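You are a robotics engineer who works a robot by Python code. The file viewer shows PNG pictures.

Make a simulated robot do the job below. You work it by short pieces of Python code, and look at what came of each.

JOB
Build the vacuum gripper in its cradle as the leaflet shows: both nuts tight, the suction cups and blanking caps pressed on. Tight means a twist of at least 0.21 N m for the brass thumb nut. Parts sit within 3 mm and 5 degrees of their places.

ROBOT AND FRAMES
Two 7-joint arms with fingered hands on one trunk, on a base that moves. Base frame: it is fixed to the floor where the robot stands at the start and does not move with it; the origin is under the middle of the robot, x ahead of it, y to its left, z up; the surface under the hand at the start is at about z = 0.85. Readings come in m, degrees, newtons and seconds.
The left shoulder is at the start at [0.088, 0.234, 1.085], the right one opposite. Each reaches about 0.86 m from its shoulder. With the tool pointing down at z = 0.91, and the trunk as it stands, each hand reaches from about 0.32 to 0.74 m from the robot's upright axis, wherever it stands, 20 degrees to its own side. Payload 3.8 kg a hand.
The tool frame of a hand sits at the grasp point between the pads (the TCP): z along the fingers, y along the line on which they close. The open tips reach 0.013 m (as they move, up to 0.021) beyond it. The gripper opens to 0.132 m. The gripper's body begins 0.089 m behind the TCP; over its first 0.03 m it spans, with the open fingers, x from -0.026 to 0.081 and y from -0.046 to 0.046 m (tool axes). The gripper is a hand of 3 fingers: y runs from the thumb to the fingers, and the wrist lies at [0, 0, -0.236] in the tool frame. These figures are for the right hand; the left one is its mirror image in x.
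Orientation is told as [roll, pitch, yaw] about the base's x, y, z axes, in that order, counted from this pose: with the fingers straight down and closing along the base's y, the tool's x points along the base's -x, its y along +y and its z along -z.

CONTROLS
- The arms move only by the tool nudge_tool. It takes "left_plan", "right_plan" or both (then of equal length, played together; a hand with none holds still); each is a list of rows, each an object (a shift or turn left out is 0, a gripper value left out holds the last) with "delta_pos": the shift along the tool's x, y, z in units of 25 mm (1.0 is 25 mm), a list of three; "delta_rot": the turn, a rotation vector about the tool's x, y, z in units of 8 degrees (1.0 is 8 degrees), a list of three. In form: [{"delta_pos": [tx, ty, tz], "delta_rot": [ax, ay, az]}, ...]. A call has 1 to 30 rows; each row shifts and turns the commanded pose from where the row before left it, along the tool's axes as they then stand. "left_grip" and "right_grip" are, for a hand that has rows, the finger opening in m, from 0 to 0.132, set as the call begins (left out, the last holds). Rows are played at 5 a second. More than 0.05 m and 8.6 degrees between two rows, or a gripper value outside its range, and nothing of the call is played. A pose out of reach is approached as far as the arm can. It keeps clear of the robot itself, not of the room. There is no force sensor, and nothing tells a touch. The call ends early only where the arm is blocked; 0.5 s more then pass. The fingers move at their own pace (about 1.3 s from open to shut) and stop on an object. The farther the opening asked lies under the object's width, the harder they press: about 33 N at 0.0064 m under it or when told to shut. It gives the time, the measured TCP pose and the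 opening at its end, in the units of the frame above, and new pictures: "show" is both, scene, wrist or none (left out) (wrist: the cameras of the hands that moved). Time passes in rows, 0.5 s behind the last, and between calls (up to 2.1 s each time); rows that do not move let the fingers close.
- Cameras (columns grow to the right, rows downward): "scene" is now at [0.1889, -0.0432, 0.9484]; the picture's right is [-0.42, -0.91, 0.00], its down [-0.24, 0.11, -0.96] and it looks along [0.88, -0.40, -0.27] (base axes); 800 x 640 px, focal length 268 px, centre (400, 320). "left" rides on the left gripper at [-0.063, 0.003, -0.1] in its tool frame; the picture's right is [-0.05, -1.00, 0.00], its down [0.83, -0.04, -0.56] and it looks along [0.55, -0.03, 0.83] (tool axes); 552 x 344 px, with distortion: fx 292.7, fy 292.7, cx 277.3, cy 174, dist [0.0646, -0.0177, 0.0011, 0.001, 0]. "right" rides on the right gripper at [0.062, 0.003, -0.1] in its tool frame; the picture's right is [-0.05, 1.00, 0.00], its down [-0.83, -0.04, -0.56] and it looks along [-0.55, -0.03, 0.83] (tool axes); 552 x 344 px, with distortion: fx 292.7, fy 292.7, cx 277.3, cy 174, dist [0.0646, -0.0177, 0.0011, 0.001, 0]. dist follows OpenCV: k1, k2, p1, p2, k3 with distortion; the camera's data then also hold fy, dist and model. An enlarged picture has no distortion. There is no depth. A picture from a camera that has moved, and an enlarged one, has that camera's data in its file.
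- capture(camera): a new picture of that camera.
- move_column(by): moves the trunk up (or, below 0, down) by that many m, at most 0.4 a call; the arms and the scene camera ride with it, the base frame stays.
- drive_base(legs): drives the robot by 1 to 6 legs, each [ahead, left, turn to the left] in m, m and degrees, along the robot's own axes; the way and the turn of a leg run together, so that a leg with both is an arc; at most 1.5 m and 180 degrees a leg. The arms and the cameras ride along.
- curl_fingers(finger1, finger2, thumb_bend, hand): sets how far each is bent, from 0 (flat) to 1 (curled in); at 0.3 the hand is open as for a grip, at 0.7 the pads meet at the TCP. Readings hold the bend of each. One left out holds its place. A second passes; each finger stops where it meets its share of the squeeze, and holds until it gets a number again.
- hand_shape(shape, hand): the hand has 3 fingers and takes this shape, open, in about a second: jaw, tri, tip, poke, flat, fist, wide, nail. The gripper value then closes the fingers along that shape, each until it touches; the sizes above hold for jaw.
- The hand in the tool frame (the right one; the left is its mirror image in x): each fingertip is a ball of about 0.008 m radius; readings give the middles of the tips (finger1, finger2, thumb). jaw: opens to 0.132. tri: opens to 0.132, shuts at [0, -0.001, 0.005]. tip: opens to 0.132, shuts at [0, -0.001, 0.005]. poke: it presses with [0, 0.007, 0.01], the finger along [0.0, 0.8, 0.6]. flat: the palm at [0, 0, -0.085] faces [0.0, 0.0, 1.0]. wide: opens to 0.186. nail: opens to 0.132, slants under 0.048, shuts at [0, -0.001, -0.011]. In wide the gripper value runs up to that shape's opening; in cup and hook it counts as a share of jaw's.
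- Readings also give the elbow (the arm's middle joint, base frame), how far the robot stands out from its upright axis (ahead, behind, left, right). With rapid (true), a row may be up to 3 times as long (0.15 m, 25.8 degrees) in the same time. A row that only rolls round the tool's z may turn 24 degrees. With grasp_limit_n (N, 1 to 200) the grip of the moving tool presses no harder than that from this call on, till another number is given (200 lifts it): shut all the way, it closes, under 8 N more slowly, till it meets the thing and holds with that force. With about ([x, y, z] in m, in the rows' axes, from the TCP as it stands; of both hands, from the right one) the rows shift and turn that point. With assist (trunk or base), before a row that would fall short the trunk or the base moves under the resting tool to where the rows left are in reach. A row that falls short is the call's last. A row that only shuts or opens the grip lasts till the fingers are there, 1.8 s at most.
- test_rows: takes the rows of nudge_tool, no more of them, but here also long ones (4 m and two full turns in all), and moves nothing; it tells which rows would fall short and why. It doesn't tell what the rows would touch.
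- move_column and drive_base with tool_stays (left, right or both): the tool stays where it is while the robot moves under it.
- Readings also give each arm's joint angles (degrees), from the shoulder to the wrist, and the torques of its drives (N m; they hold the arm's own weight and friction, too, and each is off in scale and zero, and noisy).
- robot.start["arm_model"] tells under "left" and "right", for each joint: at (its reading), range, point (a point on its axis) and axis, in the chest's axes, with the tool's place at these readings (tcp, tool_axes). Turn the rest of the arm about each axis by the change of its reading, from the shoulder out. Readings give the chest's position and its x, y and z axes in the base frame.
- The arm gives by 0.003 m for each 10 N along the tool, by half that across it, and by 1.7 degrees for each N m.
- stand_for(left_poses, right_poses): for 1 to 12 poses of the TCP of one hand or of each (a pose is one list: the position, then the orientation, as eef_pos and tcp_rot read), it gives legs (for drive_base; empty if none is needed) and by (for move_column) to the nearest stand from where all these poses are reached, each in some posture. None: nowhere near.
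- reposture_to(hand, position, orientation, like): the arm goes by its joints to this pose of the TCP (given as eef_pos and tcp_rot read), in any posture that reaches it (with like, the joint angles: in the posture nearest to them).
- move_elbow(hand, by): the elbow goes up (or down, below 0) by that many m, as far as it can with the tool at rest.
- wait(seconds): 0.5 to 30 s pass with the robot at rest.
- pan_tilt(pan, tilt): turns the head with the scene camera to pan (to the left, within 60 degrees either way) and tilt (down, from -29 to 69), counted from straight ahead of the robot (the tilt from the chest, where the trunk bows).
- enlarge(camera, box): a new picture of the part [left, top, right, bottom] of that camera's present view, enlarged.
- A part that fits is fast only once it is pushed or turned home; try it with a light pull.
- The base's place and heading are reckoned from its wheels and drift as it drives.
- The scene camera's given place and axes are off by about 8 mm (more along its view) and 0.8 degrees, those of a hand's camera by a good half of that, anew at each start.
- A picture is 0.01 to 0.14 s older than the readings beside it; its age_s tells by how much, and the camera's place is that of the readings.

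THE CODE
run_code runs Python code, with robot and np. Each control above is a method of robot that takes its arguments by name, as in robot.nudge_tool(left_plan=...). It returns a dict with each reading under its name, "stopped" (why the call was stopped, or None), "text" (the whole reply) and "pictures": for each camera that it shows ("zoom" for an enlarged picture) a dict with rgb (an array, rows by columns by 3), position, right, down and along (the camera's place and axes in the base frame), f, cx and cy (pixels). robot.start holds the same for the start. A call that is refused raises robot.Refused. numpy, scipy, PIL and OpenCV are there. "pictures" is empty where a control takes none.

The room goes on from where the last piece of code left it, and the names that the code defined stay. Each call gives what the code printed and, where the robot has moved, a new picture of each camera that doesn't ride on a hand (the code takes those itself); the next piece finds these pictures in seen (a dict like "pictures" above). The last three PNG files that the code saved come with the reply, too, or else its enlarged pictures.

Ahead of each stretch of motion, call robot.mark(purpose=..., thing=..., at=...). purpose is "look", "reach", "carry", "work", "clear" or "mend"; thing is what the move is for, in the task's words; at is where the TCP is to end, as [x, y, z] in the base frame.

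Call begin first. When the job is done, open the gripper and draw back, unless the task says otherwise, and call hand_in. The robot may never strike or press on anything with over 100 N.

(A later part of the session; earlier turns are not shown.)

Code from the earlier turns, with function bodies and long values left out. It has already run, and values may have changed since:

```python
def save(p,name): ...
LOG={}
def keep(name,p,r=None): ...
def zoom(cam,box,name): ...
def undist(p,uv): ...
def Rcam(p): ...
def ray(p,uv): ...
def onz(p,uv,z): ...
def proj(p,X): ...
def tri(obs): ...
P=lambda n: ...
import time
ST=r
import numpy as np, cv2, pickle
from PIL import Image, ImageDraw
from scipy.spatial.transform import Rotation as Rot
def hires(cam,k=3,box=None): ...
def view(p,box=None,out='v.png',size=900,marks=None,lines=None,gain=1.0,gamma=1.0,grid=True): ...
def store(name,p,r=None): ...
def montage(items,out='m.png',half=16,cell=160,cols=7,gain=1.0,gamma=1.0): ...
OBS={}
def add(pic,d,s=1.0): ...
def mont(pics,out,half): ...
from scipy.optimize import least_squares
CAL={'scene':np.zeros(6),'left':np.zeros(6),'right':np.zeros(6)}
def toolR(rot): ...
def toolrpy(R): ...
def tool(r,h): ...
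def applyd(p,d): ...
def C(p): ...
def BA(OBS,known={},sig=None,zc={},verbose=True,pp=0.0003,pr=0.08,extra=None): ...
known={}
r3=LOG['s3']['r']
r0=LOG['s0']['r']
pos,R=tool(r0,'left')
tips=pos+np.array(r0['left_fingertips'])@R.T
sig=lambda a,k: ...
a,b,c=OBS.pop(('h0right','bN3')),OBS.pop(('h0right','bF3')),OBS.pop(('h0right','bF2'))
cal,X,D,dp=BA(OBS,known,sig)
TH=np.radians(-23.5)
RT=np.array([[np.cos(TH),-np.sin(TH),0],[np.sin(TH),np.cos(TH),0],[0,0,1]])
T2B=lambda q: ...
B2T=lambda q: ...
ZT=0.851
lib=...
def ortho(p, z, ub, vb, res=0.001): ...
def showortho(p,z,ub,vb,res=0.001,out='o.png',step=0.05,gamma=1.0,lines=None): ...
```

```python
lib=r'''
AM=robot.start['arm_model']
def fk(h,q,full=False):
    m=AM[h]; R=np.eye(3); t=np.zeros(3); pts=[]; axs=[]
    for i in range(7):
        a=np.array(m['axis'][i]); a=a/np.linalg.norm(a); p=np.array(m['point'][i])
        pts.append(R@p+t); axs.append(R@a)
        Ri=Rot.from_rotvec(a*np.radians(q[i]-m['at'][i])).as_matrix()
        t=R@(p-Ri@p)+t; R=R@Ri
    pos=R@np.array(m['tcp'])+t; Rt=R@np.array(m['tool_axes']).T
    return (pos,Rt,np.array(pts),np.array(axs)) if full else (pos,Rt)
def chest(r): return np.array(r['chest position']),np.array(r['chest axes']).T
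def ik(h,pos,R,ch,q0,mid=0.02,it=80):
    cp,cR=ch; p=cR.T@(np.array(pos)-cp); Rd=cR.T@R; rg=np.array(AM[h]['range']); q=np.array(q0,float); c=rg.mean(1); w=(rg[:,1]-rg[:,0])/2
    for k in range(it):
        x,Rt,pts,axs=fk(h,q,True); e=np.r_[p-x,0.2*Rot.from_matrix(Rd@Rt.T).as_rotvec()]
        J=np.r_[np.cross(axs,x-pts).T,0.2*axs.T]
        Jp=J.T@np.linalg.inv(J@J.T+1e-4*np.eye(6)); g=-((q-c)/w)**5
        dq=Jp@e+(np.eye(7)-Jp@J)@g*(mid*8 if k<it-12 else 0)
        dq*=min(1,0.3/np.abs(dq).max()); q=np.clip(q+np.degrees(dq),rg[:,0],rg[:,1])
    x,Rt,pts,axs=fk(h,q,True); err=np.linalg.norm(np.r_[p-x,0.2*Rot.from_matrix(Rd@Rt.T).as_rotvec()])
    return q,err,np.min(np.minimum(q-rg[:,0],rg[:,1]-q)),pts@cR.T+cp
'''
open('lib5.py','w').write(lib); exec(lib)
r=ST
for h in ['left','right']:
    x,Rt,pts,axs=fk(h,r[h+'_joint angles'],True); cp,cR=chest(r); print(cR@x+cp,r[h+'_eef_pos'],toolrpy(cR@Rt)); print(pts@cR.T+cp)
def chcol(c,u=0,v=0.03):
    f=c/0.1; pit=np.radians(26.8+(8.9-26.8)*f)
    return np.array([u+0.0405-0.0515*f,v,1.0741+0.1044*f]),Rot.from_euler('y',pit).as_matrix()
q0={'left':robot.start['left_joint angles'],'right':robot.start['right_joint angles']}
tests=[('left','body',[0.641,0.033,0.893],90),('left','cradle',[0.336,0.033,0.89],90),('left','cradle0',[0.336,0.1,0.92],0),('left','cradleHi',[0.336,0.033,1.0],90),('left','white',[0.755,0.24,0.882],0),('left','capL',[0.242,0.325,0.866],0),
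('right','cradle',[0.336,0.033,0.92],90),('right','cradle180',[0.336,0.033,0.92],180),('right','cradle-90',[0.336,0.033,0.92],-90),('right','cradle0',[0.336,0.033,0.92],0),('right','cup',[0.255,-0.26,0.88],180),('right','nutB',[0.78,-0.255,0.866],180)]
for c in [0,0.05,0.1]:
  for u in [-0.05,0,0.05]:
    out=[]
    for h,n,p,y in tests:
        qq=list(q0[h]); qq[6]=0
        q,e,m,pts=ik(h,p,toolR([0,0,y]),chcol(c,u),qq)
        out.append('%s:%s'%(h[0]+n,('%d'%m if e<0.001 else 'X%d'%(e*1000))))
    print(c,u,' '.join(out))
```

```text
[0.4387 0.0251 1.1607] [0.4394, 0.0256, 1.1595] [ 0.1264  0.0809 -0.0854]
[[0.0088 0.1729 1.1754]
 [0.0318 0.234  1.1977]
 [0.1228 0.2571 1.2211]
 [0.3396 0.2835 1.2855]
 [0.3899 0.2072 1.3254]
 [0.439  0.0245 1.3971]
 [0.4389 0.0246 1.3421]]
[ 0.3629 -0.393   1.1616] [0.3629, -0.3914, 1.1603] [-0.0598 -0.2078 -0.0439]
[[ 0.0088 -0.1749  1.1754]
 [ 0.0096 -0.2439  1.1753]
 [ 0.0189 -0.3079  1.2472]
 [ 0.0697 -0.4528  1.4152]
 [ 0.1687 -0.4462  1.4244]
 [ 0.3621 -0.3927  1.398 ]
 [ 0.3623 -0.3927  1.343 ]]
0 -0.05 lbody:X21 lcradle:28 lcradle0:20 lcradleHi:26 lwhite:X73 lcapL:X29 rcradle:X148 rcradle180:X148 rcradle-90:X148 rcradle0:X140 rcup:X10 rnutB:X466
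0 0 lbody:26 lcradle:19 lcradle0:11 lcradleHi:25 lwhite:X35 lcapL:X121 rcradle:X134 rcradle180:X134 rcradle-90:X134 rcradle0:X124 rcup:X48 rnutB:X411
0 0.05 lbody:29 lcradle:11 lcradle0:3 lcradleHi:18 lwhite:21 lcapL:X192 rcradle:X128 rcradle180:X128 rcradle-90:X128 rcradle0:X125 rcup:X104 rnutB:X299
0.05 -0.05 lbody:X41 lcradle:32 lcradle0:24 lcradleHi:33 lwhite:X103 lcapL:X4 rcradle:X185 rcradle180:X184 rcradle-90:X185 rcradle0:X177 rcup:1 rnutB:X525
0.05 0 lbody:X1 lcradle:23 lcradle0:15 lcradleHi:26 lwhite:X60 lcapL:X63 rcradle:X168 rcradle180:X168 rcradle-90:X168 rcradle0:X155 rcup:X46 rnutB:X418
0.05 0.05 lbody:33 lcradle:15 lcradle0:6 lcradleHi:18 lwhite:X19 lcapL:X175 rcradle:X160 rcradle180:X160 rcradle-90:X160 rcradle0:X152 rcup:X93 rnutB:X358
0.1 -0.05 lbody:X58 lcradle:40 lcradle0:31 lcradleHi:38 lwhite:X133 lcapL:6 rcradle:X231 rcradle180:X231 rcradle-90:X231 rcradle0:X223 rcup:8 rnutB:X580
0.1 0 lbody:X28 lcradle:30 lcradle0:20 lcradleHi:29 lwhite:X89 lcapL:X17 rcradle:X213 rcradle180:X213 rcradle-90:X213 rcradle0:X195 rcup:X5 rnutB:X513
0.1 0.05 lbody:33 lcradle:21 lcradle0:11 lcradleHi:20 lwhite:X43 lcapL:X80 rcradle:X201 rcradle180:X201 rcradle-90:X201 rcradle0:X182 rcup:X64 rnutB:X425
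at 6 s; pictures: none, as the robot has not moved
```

```python
lib=r'''
def _rv(a,t):
    K=np.array([[0,-a[2],a[1]],[a[2],0,-a[0]],[-a[1],a[0],0]]); return np.eye(3)+np.sin(t)*K+(1-np.cos(t))*K@K
_AX={h:np.array(AM[h]['axis'])/np.linalg.norm(AM[h]['axis'],axis=1)[:,None] for h in AM}; _PT={h:np.array(AM[h]['point']) for h in AM}
def fk(h,q,full=False):
    m=AM[h]; R=np.eye(3); t=np.zeros(3); pts=[]; axs=[]
    for i in range(7):
        a=_AX[h][i]; p=_PT[h][i]
        pts.append(R@p+t); axs.append(R@a)
        Ri=_rv(a,np.radians(q[i]-m['at'][i]))
        t=R@(p-Ri@p)+t; R=R@Ri
    pos=R@np.array(m['tcp'])+t; Rt=R@np.array(m['tool_axes']).T
    return (pos,Rt,np.array(pts),np.array(axs)) if full else (pos,Rt)
def ik(h,pos,R,ch,q0,stay=0.0):
    cp,cR=ch; p=cR.T@(np.array(pos)-cp); Rd=cR.T@R; rg=np.array(AM[h]['range']); c=rg.mean(1); w=(rg[:,1]-rg[:,0])/2
    q0=np.clip(np.array(q0,float),rg[:,0]+.01,rg[:,1]-.01)
    def f(q):
        x,Rt=fk(h,q); return np.r_[x-p,0.2*Rot.from_matrix(Rt@Rd.T).as_rotvec(),0.002*((q-c)/w)**3,stay*1e-4*(q-q0)]
    def J(q):
        x,Rt,pts,axs=fk(h,q,True); return np.r_[np.r_[np.cross(axs,x-pts).T,0.2*axs.T]*np.pi/180,np.diag(0.006*((q-c)/w)**2/w),stay*1e-4*np.eye(7)]
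    s=least_squares(f,q0,J,bounds=(rg[:,0],rg[:,1]),x_scale=30,max_nfev=60); q=s.x
    x,Rt,pts,axs=fk(h,q,True)
    return q,np.linalg.norm(s.fun[:6]),np.min(np.minimum(q-rg[:,0],rg[:,1]-q)),pts@cR.T+cp
def ikm(h,pos,R,ch):
    best=None
    for q0 in ([120,42,-51,95,-74,100,0],[120,42,-51,95,-74,100,120],[120,42,-51,95,-74,100,-120],[41,107,20,110,-61,100,0],[41,107,20,110,-61,100,120],[41,107,20,110,-61,100,-120]):
        o=ik(h,pos,R,ch,q0); sc=-o[1]*1e4 if o[1]>0.001 else o[2]
        if best is None or sc>best[0]: best=(sc,o)
    return best[1]
'''
open('lib6.py','w').write(lib); exec(lib)
for c in [0,0.05,0.1]:
  for u in [-0.05,0,0.05]:
    out=[]
    for h,n,p,y in tests:
        q,e,m,pts=ikm(h,p,toolR([0,0,y]),chcol(c,u))
        out.append('%s:%s'%(h[0]+n,('%d'%m if e<0.001 else 'X%d'%(e*1000))))
    print(c,u,' '.join(out))
for h,n,p,y in tests:
    q,e,m,pts=ikm(h,p,toolR([0,0,y]),chcol(0.05,0)); print(h,n,q.round(0),'elbow',pts[3])
```

```text
0 -0.05 lbody:X16 lcradle:28 lcradle0:20 lcradleHi:26 lwhite:X62 lcapL:0 rcradle:29 rcradle180:29 rcradle-90:29 rcradle0:0 rcup:2 rnutB:X79
0 0 lbody:27 lcradle:19 lcradle0:11 lcradleHi:25 lwhite:X29 lcapL:X29 rcradle:21 rcradle180:21 rcradle-90:21 rcradle0:9 rcup:X21 rnutB:X46
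0 0.05 lbody:30 lcradle:11 lcradle0:3 lcradleHi:18 lwhite:21 lcapL:X60 rcradle:13 rcradle180:13 rcradle-90:14 rcradle0:14 rcup:X52 rnutB:X14
0.05 -0.05 lbody:X31 lcradle:32 lcradle0:24 lcradleHi:34 lwhite:X80 lcapL:0 rcradle:33 rcradle180:33 rcradle-90:33 rcradle0:0 rcup:1 rnutB:X98
0.05 0 lbody:X1 lcradle:23 lcradle0:15 lcradleHi:26 lwhite:X47 lcapL:X11 rcradle:24 rcradle180:24 rcradle-90:24 rcradle0:6 rcup:X4 rnutB:X65
0.05 0.05 lbody:34 lcradle:15 lcradle0:6 lcradleHi:18 lwhite:X14 lcapL:X41 rcradle:16 rcradle180:16 rcradle-90:16 rcradle0:14 rcup:X35 rnutB:X32
0.1 -0.05 lbody:X51 lcradle:40 lcradle0:31 lcradleHi:39 lwhite:X102 lcapL:6 rcradle:39 rcradle180:39 rcradle-90:39 rcradle0:14 rcup:8 rnutB:X122
0.1 0 lbody:X20 lcradle:30 lcradle0:20 lcradleHi:29 lwhite:X68 lcapL:X2 rcradle:30 rcradle180:30 rcradle-90:30 rcradle0:8 rcup:0 rnutB:X87
0.1 0.05 lbody:33 lcradle:21 lcradle0:11 lcradleHi:20 lwhite:X35 lcapL:X31 rcradle:21 rcradle180:21 rcradle-90:21 rcradle0:10 rcup:X27 rnutB:X54
left body [112.   7. -84.  12. -80.  87.  28.] elbow [0.3622 0.1485 1.1352]
left cradle [117.  40. -90. 120. -84.  73. 103.] elbow [0.3712 0.3172 1.2126]
left cradle0 [117.  54. -88. 129. -81.  75.   8.] elbow [0.3454 0.3903 1.2274]
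left cradleHi [128.  45. -83. 118. -68.  79.  97.] elbow [0.3454 0.3286 1.2808]
left white [105.  25. -82.  11. -83.  77. -82.] elbow [0.3835 0.2536 1.1262]
left capL [-66. 115.  70. 144. -91.  67. -25.] elbow [0.1204 0.565  1.2224]
right cradle [121.  41. -88. 119. -79.  74. 102.] elbow [ 0.3662 -0.2543  1.2336]
right cradle180 [120.  41. -88. 119. -79.  75.  12.] elbow [ 0.3669 -0.2551  1.2307]
right cradle-90 [120.  41. -88. 119. -79.  75. -78.] elbow [ 0.3671 -0.2553  1.2299]
right cradle0 [ 158.   27. -129.  119.  -41.   35.  165.] elbow [ 0.2698 -0.1454  1.387 ]
right cup [-66. 116.  74. 144. -89.  69. -24.] elbow [ 0.1232 -0.5033  1.2244]
right nutB [102.  30. -80.  11. -85.  72. -88.] elbow [ 0.3824 -0.2279  1.1165]
at 6 s; pictures: none, as the robot has not moved
```

```python
def chst(c,u,v,hd):
    cp,cR=chcol(c,0,0); Rz=Rot.from_euler('z',hd,degrees=True).as_matrix(); return Rz@cp+[u,v,0],Rz@cR
def reach(h,p,ch,yaw=None):
    sh=ch[0]+ch[1]@[0.03,0.234 if h=='left' else -0.234,0.02]
    y=(0 if h=='left' else 180) if yaw is None else yaw
    best=None
    for q0 in ([117,40,-88,100,-80,75,0],[41,107,20,110,-61,100,0]):
        o=ik(h,p,toolR([0,0,y]),ch,q0); rg=np.array(AM[h]['range']); m=np.min(np.minimum(o[0]-rg[:,0],rg[:,1]-o[0])[:6])
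        sc=-o[1]*1e3 if o[1]>0.001 else m
        if best is None or sc>best: best=sc
        if sc>8: break
    return best
tests=[('left','body',[0.641,0.033,0.893]),('left','crL',[0.336,0.15,0.9]),('left','crR',[0.336,-0.04,0.9]),('left','white',[0.755,0.24,0.882]),('left','gask',[0.56,0.34,0.86]),('left','cup',[0.383,0.313,0.88]),
('right','crL',[0.336,0.1,0.92]),('right','crR',[0.336,-0.085,0.92]),('right','green',[0.256,-0.351,0.88]),('right','cup1',[0.2585,-0.256,0.88]),('right','or',[0.288,-0.184,0.88]),('right','cup3',[0.36,-0.5,0.88])]
t0=time.time()
for c in [0.0,0.05,0.1]:
  for u in [0,0.03]:
    for hd in [-10,-20,-30]:
        ch=chst(c,u,0.0,hd)
        print(c,u,hd,' '.join('%s:%d'%(h[0]+n,reach(h,p,ch)) for h,n,p in tests))
print(time.time()-t0)
```

```text
0.0 0 -10 lbody:30 lcrL:2 lcrR:17 lwhite:-4 lgask:34 lcup:11 rcrL:32 rcrR:18 rgreen:4 rcup1:1 ror:0 rcup3:32
0.0 0 -20 lbody:30 lcrL:-15 lcrR:8 lwhite:27 lgask:30 lcup:5 rcrL:30 rcrR:27 rgreen:5 rcup1:1 ror:9 rcup3:31
0.0 0 -30 lbody:30 lcrL:-41 lcrR:1 lwhite:29 lgask:15 lcup:1 rcrL:20 rcrR:33 rgreen:14 rcup1:10 ror:18 rcup3:32
0.0 0.03 -10 lbody:31 lcrL:-6 lcrR:13 lwhite:27 lgask:34 lcup:5 rcrL:32 rcrR:13 rgreen:0 rcup1:-14 ror:1 rcup3:32
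0.0 0.03 -20 lbody:31 lcrL:-34 lcrR:5 lwhite:29 lgask:26 lcup:0 rcrL:30 rcrR:21 rgreen:0 rcup1:3 ror:3 rcup3:31
0.0 0.03 -30 lbody:30 lcrL:-60 lcrR:-1 lwhite:30 lgask:11 lcup:-9 rcrL:21 rcrR:30 rgreen:8 rcup1:4 ror:11 rcup3:32
0.05 0 -10 lbody:34 lcrL:0 lcrR:21 lwhite:-21 lgask:40 lcup:13 rcrL:36 rcrR:22 rgreen:3 rcup1:0 ror:5 rcup3:39
0.05 0 -20 lbody:36 lcrL:-2 lcrR:13 lwhite:21 lgask:43 lcup:4 rcrL:27 rcrR:31 rgreen:10 rcup1:7 ror:14 rcup3:38
0.05 0 -30 lbody:36 lcrL:-28 lcrR:4 lwhite:34 lgask:26 lcup:0 rcrL:17 rcrR:39 rgreen:19 rcup1:15 ror:22 rcup3:37
0.05 0.03 -10 lbody:36 lcrL:1 lcrR:17 lwhite:-1 lgask:41 lcup:6 rcrL:36 rcrR:16 rgreen:0 rcup1:-18 ror:0 rcup3:34
0.05 0.03 -20 lbody:37 lcrL:-20 lcrR:9 lwhite:33 lgask:38 lcup:0 rcrL:27 rcrR:24 rgreen:5 rcup1:0 ror:8 rcup3:38
0.05 0.03 -30 lbody:37 lcrL:-47 lcrR:0 lwhite:36 lgask:22 lcup:-13 rcrL:19 rcrR:32 rgreen:13 rcup1:9 ror:16 rcup3:38
0.1 0 -10 lbody:36 lcrL:6 lcrR:28 lwhite:-41 lgask:44 lcup:17 rcrL:32 rcrR:28 rgreen:10 rcup1:6 ror:13 rcup3:44
0.1 0 -20 lbody:39 lcrL:0 lcrR:19 lwhite:-16 lgask:48 lcup:12 rcrL:22 rcrR:36 rgreen:18 rcup1:14 ror:21 rcup3:42
0.1 0 -30 lbody:41 lcrL:-23 lcrR:11 lwhite:27 lgask:41 lcup:5 rcrL:13 rcrR:42 rgreen:27 rcup1:23 ror:29 rcup3:41
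0.1 0.03 -10 lbody:38 lcrL:0 lcrR:23 lwhite:-21 lgask:45 lcup:12 rcrL:32 rcrR:21 rgreen:5 rcup1:0 ror:7 rcup3:41
0.1 0.03 -20 lbody:40 lcrL:-18 lcrR:15 lwhite:22 lgask:45 lcup:6 rcrL:23 rcrR:29 rgreen:12 rcup1:8 ror:15 rcup3:43
0.1 0.03 -30 lbody:41 lcrL:-41 lcrR:7 lwhite:39 lgask:35 lcup:0 rcrL:15 rcrR:37 rgreen:21 rcup1:16 ror:23 rcup3:42
16.13058853149414
at 6 s; pictures: none, as the robot has not moved
```

```python
robot.mark(purpose='reach',thing='grey body',at=list(T2B([0.641,0.033,0.893])))
r=robot.drive_base(legs=[[0,0,-38.5]]); ST=r; print(r['text'])
p=r['pictures']['scene']; p['cam']='scene'; store('s4',p,r)
for c in ['left','right']:
    q=robot.capture(camera=c)['pictures'][c]; q['cam']=c; store('h4'+c,q,r); view(q,out=c+'.png',size=1000)
```

```text
t: 8.8
left_eef_pos: [0.3581, -0.2564, 1.1617]
left_tcp_rot: [0.1, 0.2, -39.0]
left_finger_gap: 0.1322
left_shape: jaw
left_bend: [0.3, 0.3, 0.3]
left_fingertips: [[-0.0113, 0.0738, 0.0051], [0.012, 0.074, 0.0051], [0.0001, -0.0749, 0.0038]]
left_joint angles: [108.4, 37.2, -56.7, 84.4, -77.1, 110.9, -15.0]
left_joint torques: [15.32, 4.84, 7.1, -1.25, -0.05, 0.09, 0.2]
left_elbow: [0.4447, 0.0092, 1.2867]
right_eef_pos: [0.0348, -0.5333, 1.161]
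right_tcp_rot: [-0.1, -0.1, -39.1]
right_finger_gap: 0.1318
right_shape: jaw
right_bend: [0.3, 0.3, 0.3]
right_fingertips: [[0.0118, 0.0743, 0.0053], [-0.0123, 0.0738, 0.005], [-0.0004, -0.0743, 0.004]]
right_joint angles: [2.4, 138.5, 10.3, 100.5, -42.5, 82.4, 105.5]
right_joint torques: [7.71, 11.61, 6.27, -3.5, -0.01, 0.09, 0.01]
right_elbow: [-0.2305, -0.396, 1.414]
trunk travel left (down, up): [-0.475, 0.007]
robot x, y, heading: [0.0029, 0.0045, -39.1]
stands out: [0.526, 0.28, 0.356, 0.526]
chest position: [-0.0091, 0.007, 1.1786]
chest axes: [[0.7672, -0.6223, -0.1552], [0.6299, 0.7767, -0.0002], [0.1207, -0.0977, 0.9879]]
head pan, tilt: [-34.9, 20.0]
at 9 s; pictures: scene, left.png, right.png
```

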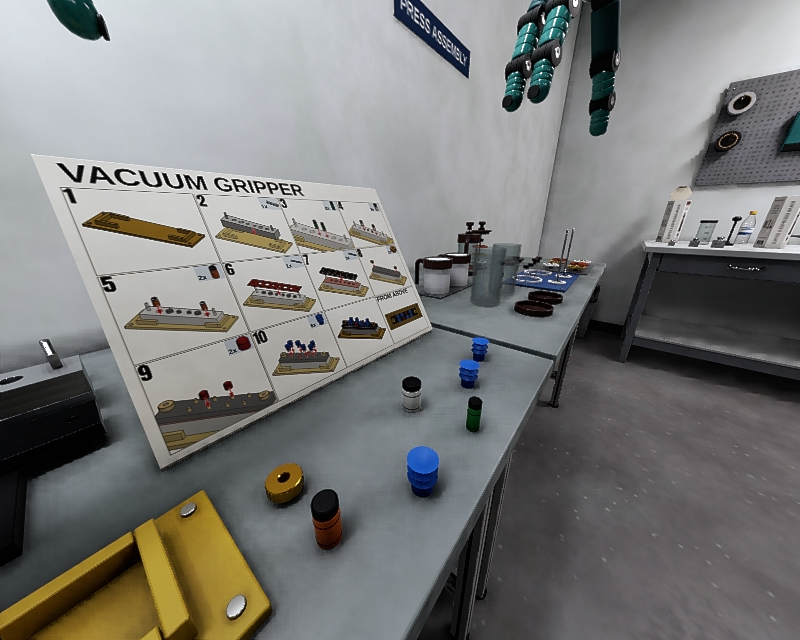

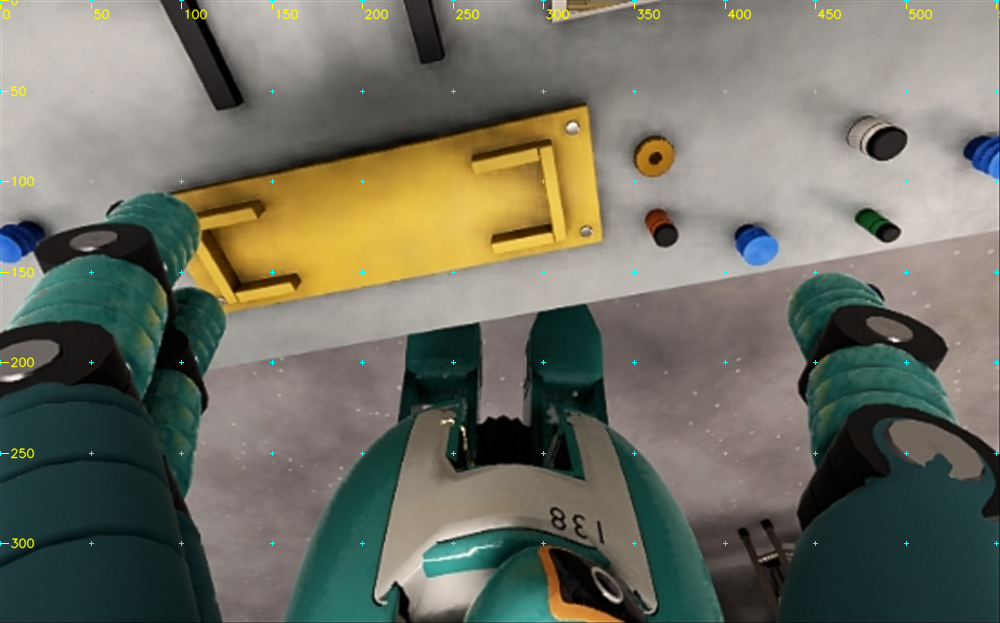

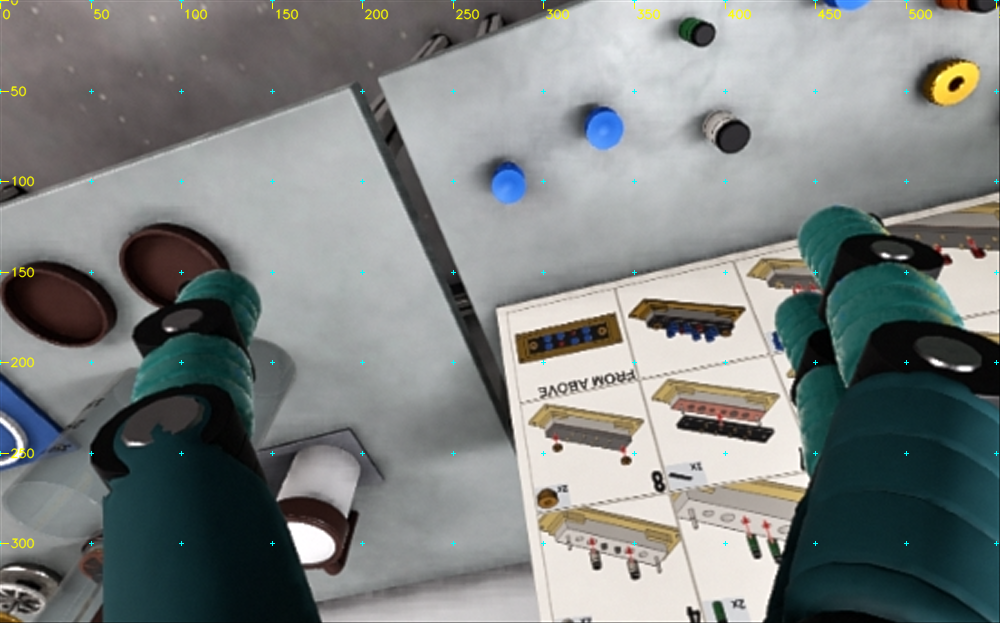

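```python
store('S4',hires('scene',4,[130,300,540,640])); store('H4L',hires('left',3,[0,0,552,200])); store('H4R',hires('right',3,[250,0,552,200]))
view(P('S4'),out='a.png',size=1230); view(P('H4L'),out='b.png',size=1380); view(P('H4R'),out='c.png',size=906)
```

```text
at 9 s; pictures: a.png, b.png, c.png
```

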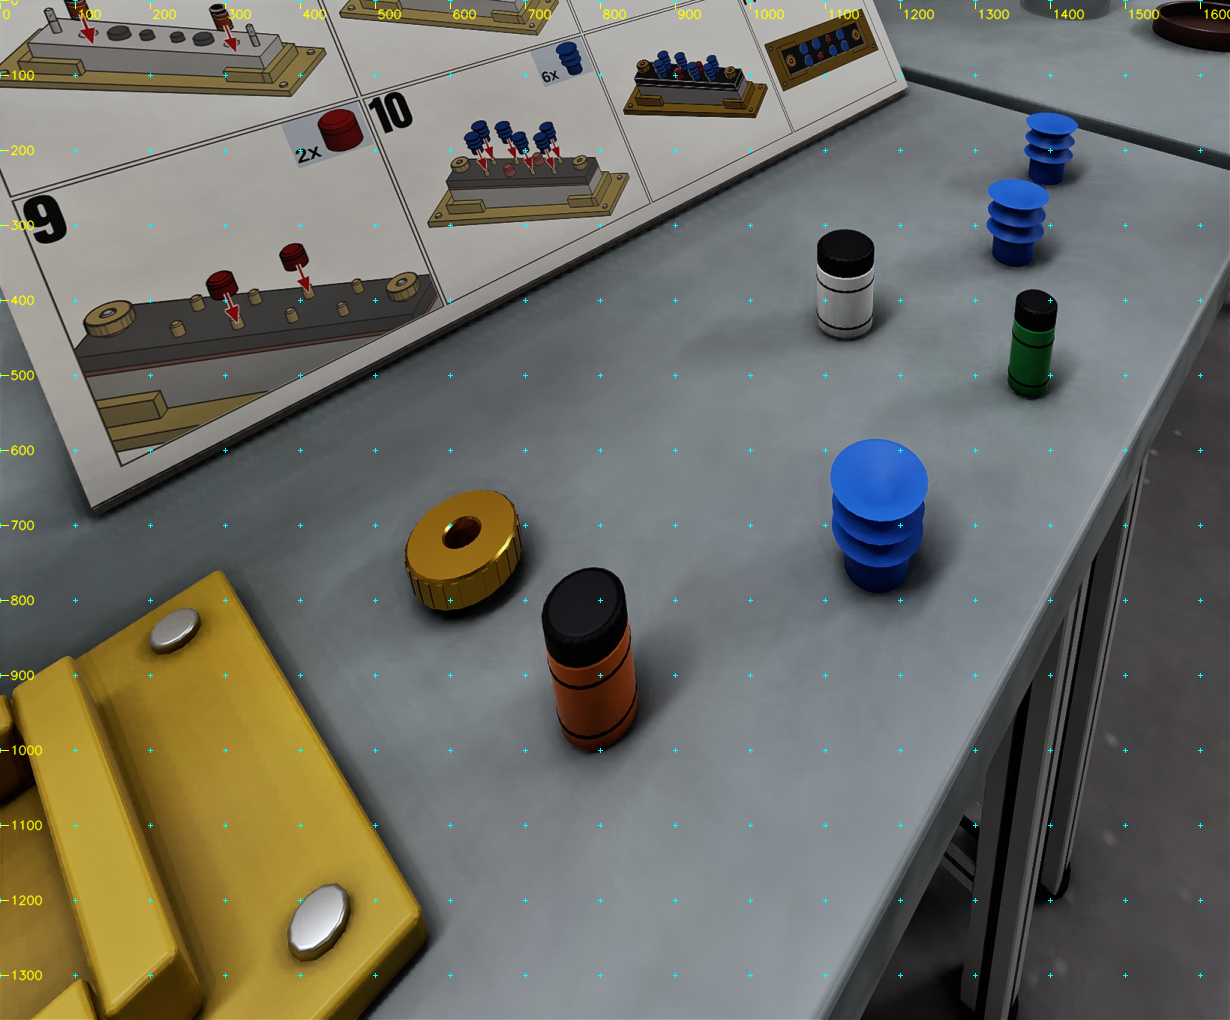

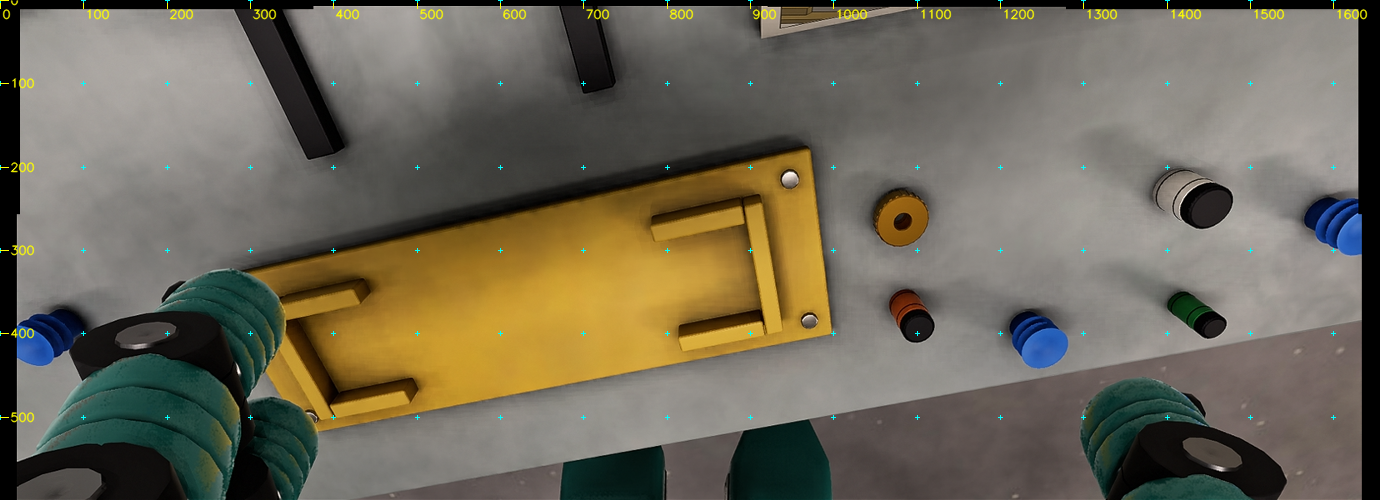

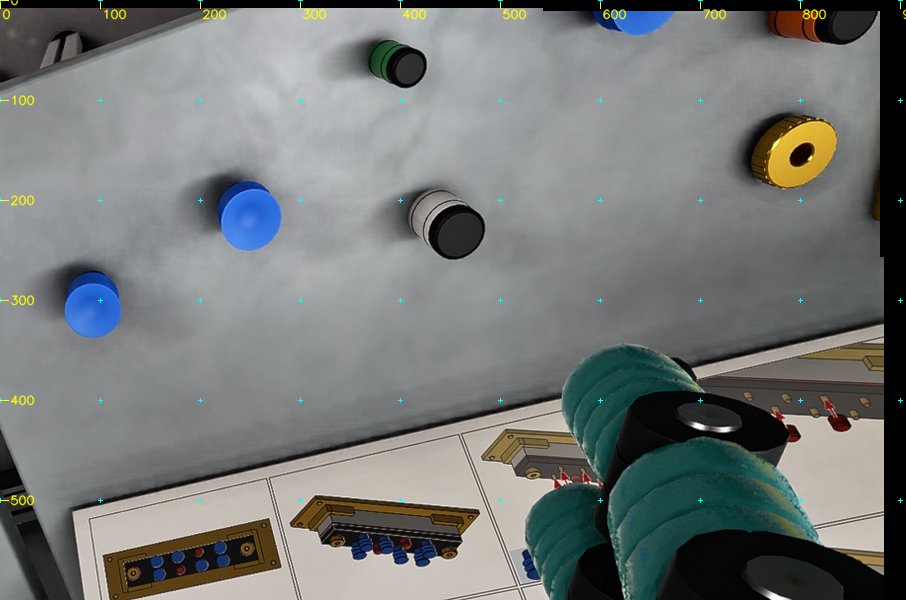

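```python
lib=r'''
def Rz(a): return _rv([0,0,1.],np.radians(a))
EP={0:np.array([0,0,23.5])}; CUR=[0]
def toW(p,e):
    q=dict(p); R=Rz(e[2]); q['position']=R@p['position']+[e[0],e[1],0]
    for k in('right','down','along'): q[k]=R@p[k]
    return q
def C(p):
    if isinstance(p,str): p=P(p)
    return toW(applyd(p,CAL[p['cam']]+p.get('dp',0)),EP[p.get('ep',0)])
def Wp(x,ep=None):
    e=EP[CUR[0] if ep is None else ep]; return np.array(x,float)@Rz(e[2]).T+[e[0],e[1],0]
def Bp(x,ep=None):
    e=EP[CUR[0] if ep is None else ep]; return (np.array(x,float)-[e[0],e[1],0])@Rz(e[2])
def toolW(h,r=None,ep=None):
    r=r or ST; e=EP[CUR[0] if ep is None else ep]; pos,R=tool(r,h); return Wp(pos,ep),Rz(e[2])@R
def store(name,p,r=None):
    p['ep']=CUR[0]
    LOG[name]=dict(p=p,r={k:v for k,v in (r or ST).items() if k not in('pictures','text')})
    with open(name+'.pkl','wb') as f: pickle.dump(LOG[name],f)
    return p
def BA(OBS,known={},sig=None,verbose=True,pp=0.0003,pr=0.08,extra=None):
    from scipy.optimize._numdiff import approx_derivative, group_columns
    pics=sorted({a for a,k in OBS}); cnt={}
    for a,k in OBS: cnt[k]=cnt.get(k,0)+1
    pts=sorted(k for k in cnt if (cnt[k]>1 or k in known))
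    X0=[known[k][0] if k in known else tri([(C(a),uv) for (a,kk),uv in OBS.items() if kk==k])[0] for k in pts]
    eps=sorted({P(a).get('ep',0) for a in pics}-{0})
    cams=['scene','left','right']; ne=18; n0=ne+3*len(eps); n1=n0+6*len(pics)
    x0=np.r_[np.concatenate([CAL[c] for c in cams]),np.ravel([EP[e]*[1,1,np.pi/180] for e in eps]),np.zeros(6*len(pics)),np.ravel(X0)]
    idx={a:[(k,pts.index(k)) for (aa,k) in OBS if aa==a and k in pts] for a in pics}
    nrm={a:undist(P(a),[OBS[(a,k)] for k,_ in idx[a]]) for a in pics if idx[a]}
    R0={a:Rcam(P(a)) for a in pics}
    sg=lambda a,k:(sig(a,k) if sig else 1.0)
    W={a:np.array([P(a)['f']/sg(a,k) for k,_ in idx[a]])[:,None] for a in pics}
    def f(x,det=False):
        X=x[n1:].reshape(-1,3); res=[]; D={}
        for i,a in enumerate(pics):
            if not idx[a]: continue
            ci=cams.index(P(a)['cam']); d=x[6*ci:6*ci+6]+x[n0+6*i:n0+6*i+6]
            n=np.linalg.norm(d[3:])+1e-12
            pos=P(a)['position']+R0[a]@d[:3]; R=R0[a]@_rv(d[3:]/n,n)
            ep=P(a).get('ep',0); e=EP[0]*[1,1,np.pi/180] if ep==0 else x[ne+3*eps.index(ep):ne+3*eps.index(ep)+3]
            Re=_rv([0,0,1.],e[2]); pos=Re@pos+[e[0],e[1],0]; R=Re@R
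            c=(X[[j for _,j in idx[a]]]-pos)@R; e=c[:,:2]/c[:,2:]-nrm[a]
            if det:
                for (k,_),ee in zip(idx[a],e): D[(a,k)]=ee*P(a)['f']
            e=e*W[a]; m=np.linalg.norm(e,axis=1,keepdims=True)+1e-9
            res.append((e*np.sqrt(2*4*(np.sqrt(1+m*m/4)-1)+1e-18)/m).ravel())
        if det: return D
        res.append(x[0:3]/np.array([.006,.006,.012])); res.append(x[3:6]/np.radians(.6))
        for o in (6,12): res.append(x[o:o+3]/np.array([.003,.003,.006])); res.append(x[o+3:o+6]/np.radians(.35))
        res.append((x[ne:n0].reshape(-1,3)-EP[0]*[1,1,np.pi/180]).ravel()/0.03)
        res.append((x[n0:n1].reshape(-1,6)/np.r_[[pp]*3,[np.radians(pr)]*3]).ravel())
        for k,(X_,s) in known.items():
            if k in pts: res.append((X[pts.index(k)]-X_)/s)
        if extra: res.append(extra(dict(zip(pts,X))))
        return np.concatenate(res)
    s=least_squares(f,x0,x_scale=1e-3,max_nfev=25)
    x=s.x; cov=np.linalg.pinv(s.jac.T@s.jac); sd=np.sqrt(np.diag(cov))
    out={c:x[6*i:6*i+6] for i,c in enumerate(cams)}
    eo={e:x[ne+3*i:ne+3*i+3]*[1,1,180/np.pi] for i,e in enumerate(eps)}
    if verbose:
        print('cost',2*s.cost,'dof',len(s.fun)-len(x),eo)
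        for i,c in enumerate(cams): print(c,'mm',(out[c][:3]*1e3).round(2),'+-',(sd[6*i:6*i+3]*1e3).round(2),'deg',np.degrees(out[c][3:]).round(2),'+-',np.degrees(sd[6*i+3:6*i+6]).round(2))
    return out,dict(zip(pts,x[n1:].reshape(-1,3))),f(x,True),{a:x[n0+6*i:n0+6*i+6] for i,a in enumerate(pics)},eo
def circ(c,r,n=48,a0=0,a1=360,R=None):
    a=np.radians(np.linspace(a0,a1,n)); q=np.c_[r*np.cos(a),r*np.sin(a),0*a]
    return np.array(c)+(q if R is None else q@R.T)
def ortho(p,z,ub,vb,res=0.001):
    us=ub[1]-res*np.arange(int(round((ub[1]-ub[0])/res))); vs=vb[1]-res*np.arange(int(round((vb[1]-vb[0])/res)))
    V,U=np.meshgrid(vs,us); Xb=np.c_[U.ravel(),V.ravel(),np.full(U.size,z)]
    c=(Xb-p['position'])@Rcam(p); uv=proj(p,Xb); uv[c[:,2]<0.25*np.linalg.norm(c,axis=1)]=-10
    return cv2.remap(p['rgb'],uv[:,0].reshape(U.shape).astype(np.float32),uv[:,1].reshape(U.shape).astype(np.float32),cv2.INTER_CUBIC)
'''
open('lib7.py','w').write(lib); exec(lib)
EP[1]=EP[0].copy(); CUR[0]=1
for n in ['s4','h4left','h4right','S4','H4L','H4R']: P(n)['ep']=1
known={k:(Wp(v[0],0),v[1]) for k,v in known.items()}
add('S4',dict(scFR=(175,628),scNR=(320,919),nutR=(462,531),orR=(585,602),whR=(846,243),grR=(1036,299),cu1=(879,480),cu2=(1018,193),cu3=(1052,123),lfBL=(93,508),lfBR=(906,85),crFR=(219,572)),4/3)
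add('H4L',dict(scFR=(790,179),scNR=(809.5,321),nutR=(902,221),orR=(917.5,327),whR=(1208.5,206.5),grR=(1211.5,325),cu1=(1043,347),cuL=(36,346),lfBL=(762,37),rLl=(307,159),rRl=(584,93)),1.2)
add('H4R',dict(nutR=(802,153),whR=(457.5,232.5),grR=(408,69),cu2=(251,220),cu3=(93,310),lfBR=(74,510)))
add('S3',dict(lfBR=(1124,555)),2)
sig=lambda a,k:(2.0 if a[0].isupper() else 1.0)*(2 if k[:2] in('t3','t0','l0','lf','cr','rL','rR') else 1)
cal,X,D,dp,eo=BA(OBS,known,sig)
for k,v in D.items():
    if np.linalg.norm(v)>1.5*sig(*k): print(k,v)
CAL.update(cal); EP.update(eo)
for k in ['scFL','scFR','scNL','scNR','H3','H4','nutR','orR','whR','grR','cu1','cu2','cu3','lfBR','lfBL','lfTL']: print(k,X[k])
```

```text
cost 61.111393078478976 dof 198 {1: array([ 0.0003,  0.0014, 23.5401])}
scene mm [ 7.94  3.83 16.44] +- [0.75 1.26 0.59] deg [-0.99  0.65  0.52] +- [0.18 0.14 0.09]
left mm [-2.22 -0.08  0.68] +- [1.4  1.59 1.95] deg [-0.05  0.17 -0.2 ] +- [0.21 0.19 0.16]
right mm [-1.61 -1.81 -9.81] +- [1.86 1.86 1.88] deg [ 0.19  0.12 -0.39] +- [0.23 0.22 0.2 ]
('S3', 'orR') [ 0.313  -3.0538]
('s0', 'l0c') [-1.6115 -2.9738]
scFL [0.378  0.1937 0.8629]
scFR [ 0.3783 -0.1291  0.863 ]
scNL [0.2944 0.1932 0.8624]
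scNR [ 0.2944 -0.1291  0.8633]
H3 [0.6413 0.0496 0.9042]
H4 [0.6414 0.0144 0.904 ]
nutR [ 0.3443 -0.1853  0.8675]
orR [ 0.2891 -0.1867  0.887 ]
whR [ 0.3264 -0.3338  0.8869]
grR [ 0.2558 -0.3469  0.8875]
cu1 [ 0.259  -0.2573  0.8822]
cu2 [ 0.2944 -0.416   0.8831]
cu3 [ 0.3115 -0.4922  0.8829]
lfBR [ 0.4291 -0.5397  0.8576]
lfBL [ 0.4466 -0.1255  0.8559]
lfTL [ 0.5957 -0.1317  1.114 ]
at 9 s; pictures: none, as the robot has not moved
```

```python
lib=r'''
from scipy.spatial.transform import Slerp
def down(yaw,tilt=None):
    R=toolR([0,0,yaw])
    return R if tilt is None else Rot.from_rotvec(np.radians(tilt)).as_matrix()@R
def yawof(R): return toolrpy(R)[2]
def dense(start,wps,blend=0.04):
    ps=[np.array(start[0],float)]+[np.array(w[0],float) for w in wps]; Rs=[start[1]]
    for w in wps: Rs.append(Rs[-1] if (len(w)<2 or w[1] is None) else w[1])
    n=len(ps)-1; sl=Slerp(np.arange(n+1),Rot.from_matrix(np.array(Rs)))
    t=np.linspace(0,n,200*n+1); PP=np.c_[[np.interp(t,np.arange(n+1),np.array(ps)[:,i]) for i in range(3)]].T
    for i in range(1,n):
        l0=np.linalg.norm(ps[i]-ps[i-1]); l1=np.linalg.norm(ps[i+1]-ps[i])
        if min(l0,l1)<1e-5: continue
        b=wps[i-1][2] if len(wps[i-1])>2 else blend
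        f0=min(0.5,b/l0); f1=min(0.5,b/l1)
        if b<=0: continue
        A=ps[i]+(ps[i-1]-ps[i])*f0; Bq=ps[i]+(ps[i+1]-ps[i])*f1
        m=(t>=i-f0)&(t<=i+f1); s=np.where(t[m]<i,(t[m]-(i-f0))/f0/2,0.5+(t[m]-i)/f1/2)[:,None]
        PP[m]=(1-s)**2*A+2*s*(1-s)*ps[i]+s*s*Bq
    return PP,sl(t)
def sample(start,wps,v=0.04,w=8.0,n=None,blend=0.04,vend=None):
    PP,RR=dense(start,wps,blend)
    dl=np.linalg.norm(np.diff(PP,axis=0),axis=1); da=np.degrees((RR[:-1].inv()*RR[1:]).magnitude())
    s=np.r_[0,np.cumsum(np.maximum(dl/v,da/w)+1e-9)]; S=s[-1]
    ramp=[0.35,0.7]; endr=[0.7,0.4,0.2] if vend is None else list(vend)
    k=1
    while True:
        N=n or k
        pr=np.ones(N)
        for i,x in enumerate(ramp):
            if i<N: pr[i]=min(pr[i],x)
        for i,x in enumerate(endr[::-1]):
            if i<N: pr[N-1-i]=min(pr[N-1-i],x)
        if n or pr.sum()>=S: break
        k+=1
    ss=np.cumsum(pr)/pr.sum()*S; ii=np.interp(ss,s,np.arange(len(s)))
    pos=np.c_[[np.interp(ii,np.arange(len(s)),PP[:,j]) for j in range(3)]].T
    Rm=Slerp(np.arange(len(s)),RR)(np.clip(ii,0,len(s)-1)).as_matrix()
    return list(zip(pos,Rm))
def torows(start,poses):
    p,R=start; rows=[]
    for q,Q in poses:
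        rows.append(dict(delta_pos=[float(x) for x in R.T@(q-p)/0.025],delta_rot=[float(x) for x in np.degrees(Rot.from_matrix(R.T@Q).as_rotvec())/8]))
        p,R=q,Q
    return rows
def brief(r=None,hs=('left','right')):
    r=r or ST
    for h in hs:
        p,R=toolW(h,r); print(h,'pos',p,'rpy',toolrpy(R).round(1),'gap',r[h+'_finger_gap'],'q',r[h+'_joint angles'],'elbow',Wp(r[h+'_elbow']).round(3))
    ex=[l for l in r.get('text','').split('\n') if l and not l.startswith(('left_','right_','t:','trunk travel','robot x','stands out','chest','head pan'))]
    print('t',r['t'],'stopped',r.get('stopped'),ex)
CMD={}
def play(plans,grips={},quiet=False,**kw):
    global ST
    n=max(len(v) for v in plans.values())
    for i in range(0,n,30):
        a={h+'_plan':v[i:i+30] for h,v in plans.items()}
        for h,g in grips.items():
            if g is not None: a[h+'_grip']=float(g)
        ST=robot.nudge_tool(**a,**kw)
        if ST.get('stopped') or 'short' in ST['text']: break
    if not quiet: brief(hs=list(plans))
    return ST
def go(h,wps,grip=None,test=False,fromcmd=False,v=0.04,w=8.0,blend=0.04,vend=None,n=None,quiet=False,**kw):
    st=CMD[h] if fromcmd else toolW(h)
    poses=sample(st,wps,v,w,n=n,blend=blend,vend=vend); rows=torows(st,poses)
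    if test:
        if len(rows)>30:
            k=int(np.ceil(len(rows)/30)); rows=torows(st,poses[k-1:-1:k]+poses[-1:])
        print(len(poses),'rows:',robot.test_rows(**{h+'_plan':rows})['text']); return poses
    r=play({h:rows},{h:grip},quiet=quiet,**kw); CMD[h]=poses[-1]
    if not quiet: print('  off target mm',((toolW(h)[0]-poses[-1][0])*1e3).round(1),'rows',len(rows))
    return r
def mark(purpose,thing,at): robot.mark(purpose=purpose,thing=thing,at=[float(x) for x in Bp(at)])
def shot(cam,name=None):
    q=robot.capture(camera=cam)['pictures'][cam]; q['cam']=cam; q['ep']=CUR[0]
    if name: store(name,q)
    return q
def look(at):
    global ST
    cp=Wp(ST['robot x, y, heading'][:2]+[0]); hd=ST['robot x, y, heading'][2]+EP[CUR[0]][2]
    o=cp+Rz(hd)@[0.108,0,1.09]; d=Rz(-hd)@(np.array(at)-o)
    return np.degrees(np.arctan2(d[1],d[0])),np.degrees(np.arctan2(-d[2],np.hypot(d[0],d[1])))
'''
open('lib8.py','w').write(lib); exec(lib)
brief()
wps=[([0.53,0.03,1.14],down(40)),([0.641,0.033,1.04],down(90))]
go('left',wps,test=True);
go('left',wps+[([0.641,0.033,0.893],down(90)),([0.641,0.033,0.96],down(90)),([0.336,0.0325,0.96],down(90)),([0.336,0.0325,0.89],down(90))],test=True);
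print(look([0.336,0.0325,0.9]),look([0.64,0.0325,0.9]))
```

```text
left pos [ 0.431  -0.0907  1.1617] rpy [  0.1   0.2 -15.5] gap 0.1322 q [108.4, 37.2, -56.7, 84.4, -77.1, 110.9, -15.0] elbow [0.404 0.187 1.287]
right pos [ 0.2452 -0.4737  1.161 ] rpy [ -0.1  -0.1 -15.6] gap 0.1318 q [2.4, 138.5, 10.3, 100.5, -42.5, 82.4, 105.5] elbow [-0.053 -0.454  1.414]
t 8.8 stopped None []
16 rows: every row is in reach
left fingertips at the last pose, as now bent (base frame): [[0.536, -0.186, 1.034], [0.527, -0.208, 1.034], [0.668, -0.256, 1.036]]
29 rows: every row is in reach
left fingertips at the last pose, as now bent (base frame): [[0.257, -0.065, 0.884], [0.247, -0.087, 0.884], [0.389, -0.136, 0.885]]
(np.float64(28.926116162507668), np.float64(38.69699773421194)) (np.float64(21.41421787572539), np.float64(19.465793948833426))
at 9 s; pictures: scene
```

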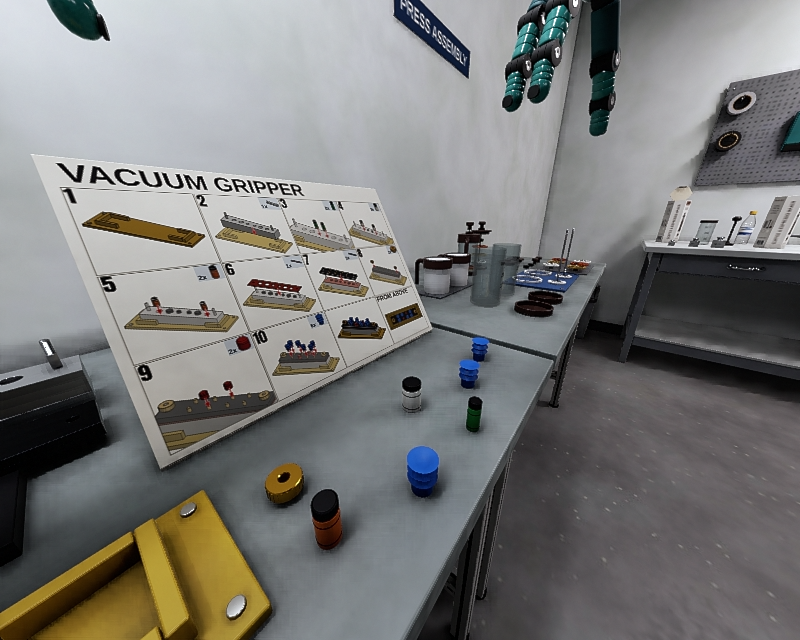

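```python
mark('reach','grey body',[0.641,0.033,0.893])
ST=robot.pan_tilt(pan=23,tilt=35); print(ST['head pan, tilt'])
go('left',[([0.53,0.03,1.14],down(40)),([0.641,0.033,1.04],down(90))])
store('H5L',hires('left',3)); view(P('H5L'),out='a.png',size=1380);
```

```text
[22.9, 35.0]
left pos [0.6399 0.032  1.039 ] rpy [ 0.2  0.  90. ] gap 0.1322 q [102.9, 43.3, -80.4, 51.5, -79.0, 93.5, 45.4] elbow [0.413 0.224 1.254]
t 14.0 stopped None ["left joints allow a turn about the tool's z of: [210.0, -130.0]"]
  off target mm [-1.1 -1.  -1. ] rows 16
at 14 s; pictures: scene, a.png
```

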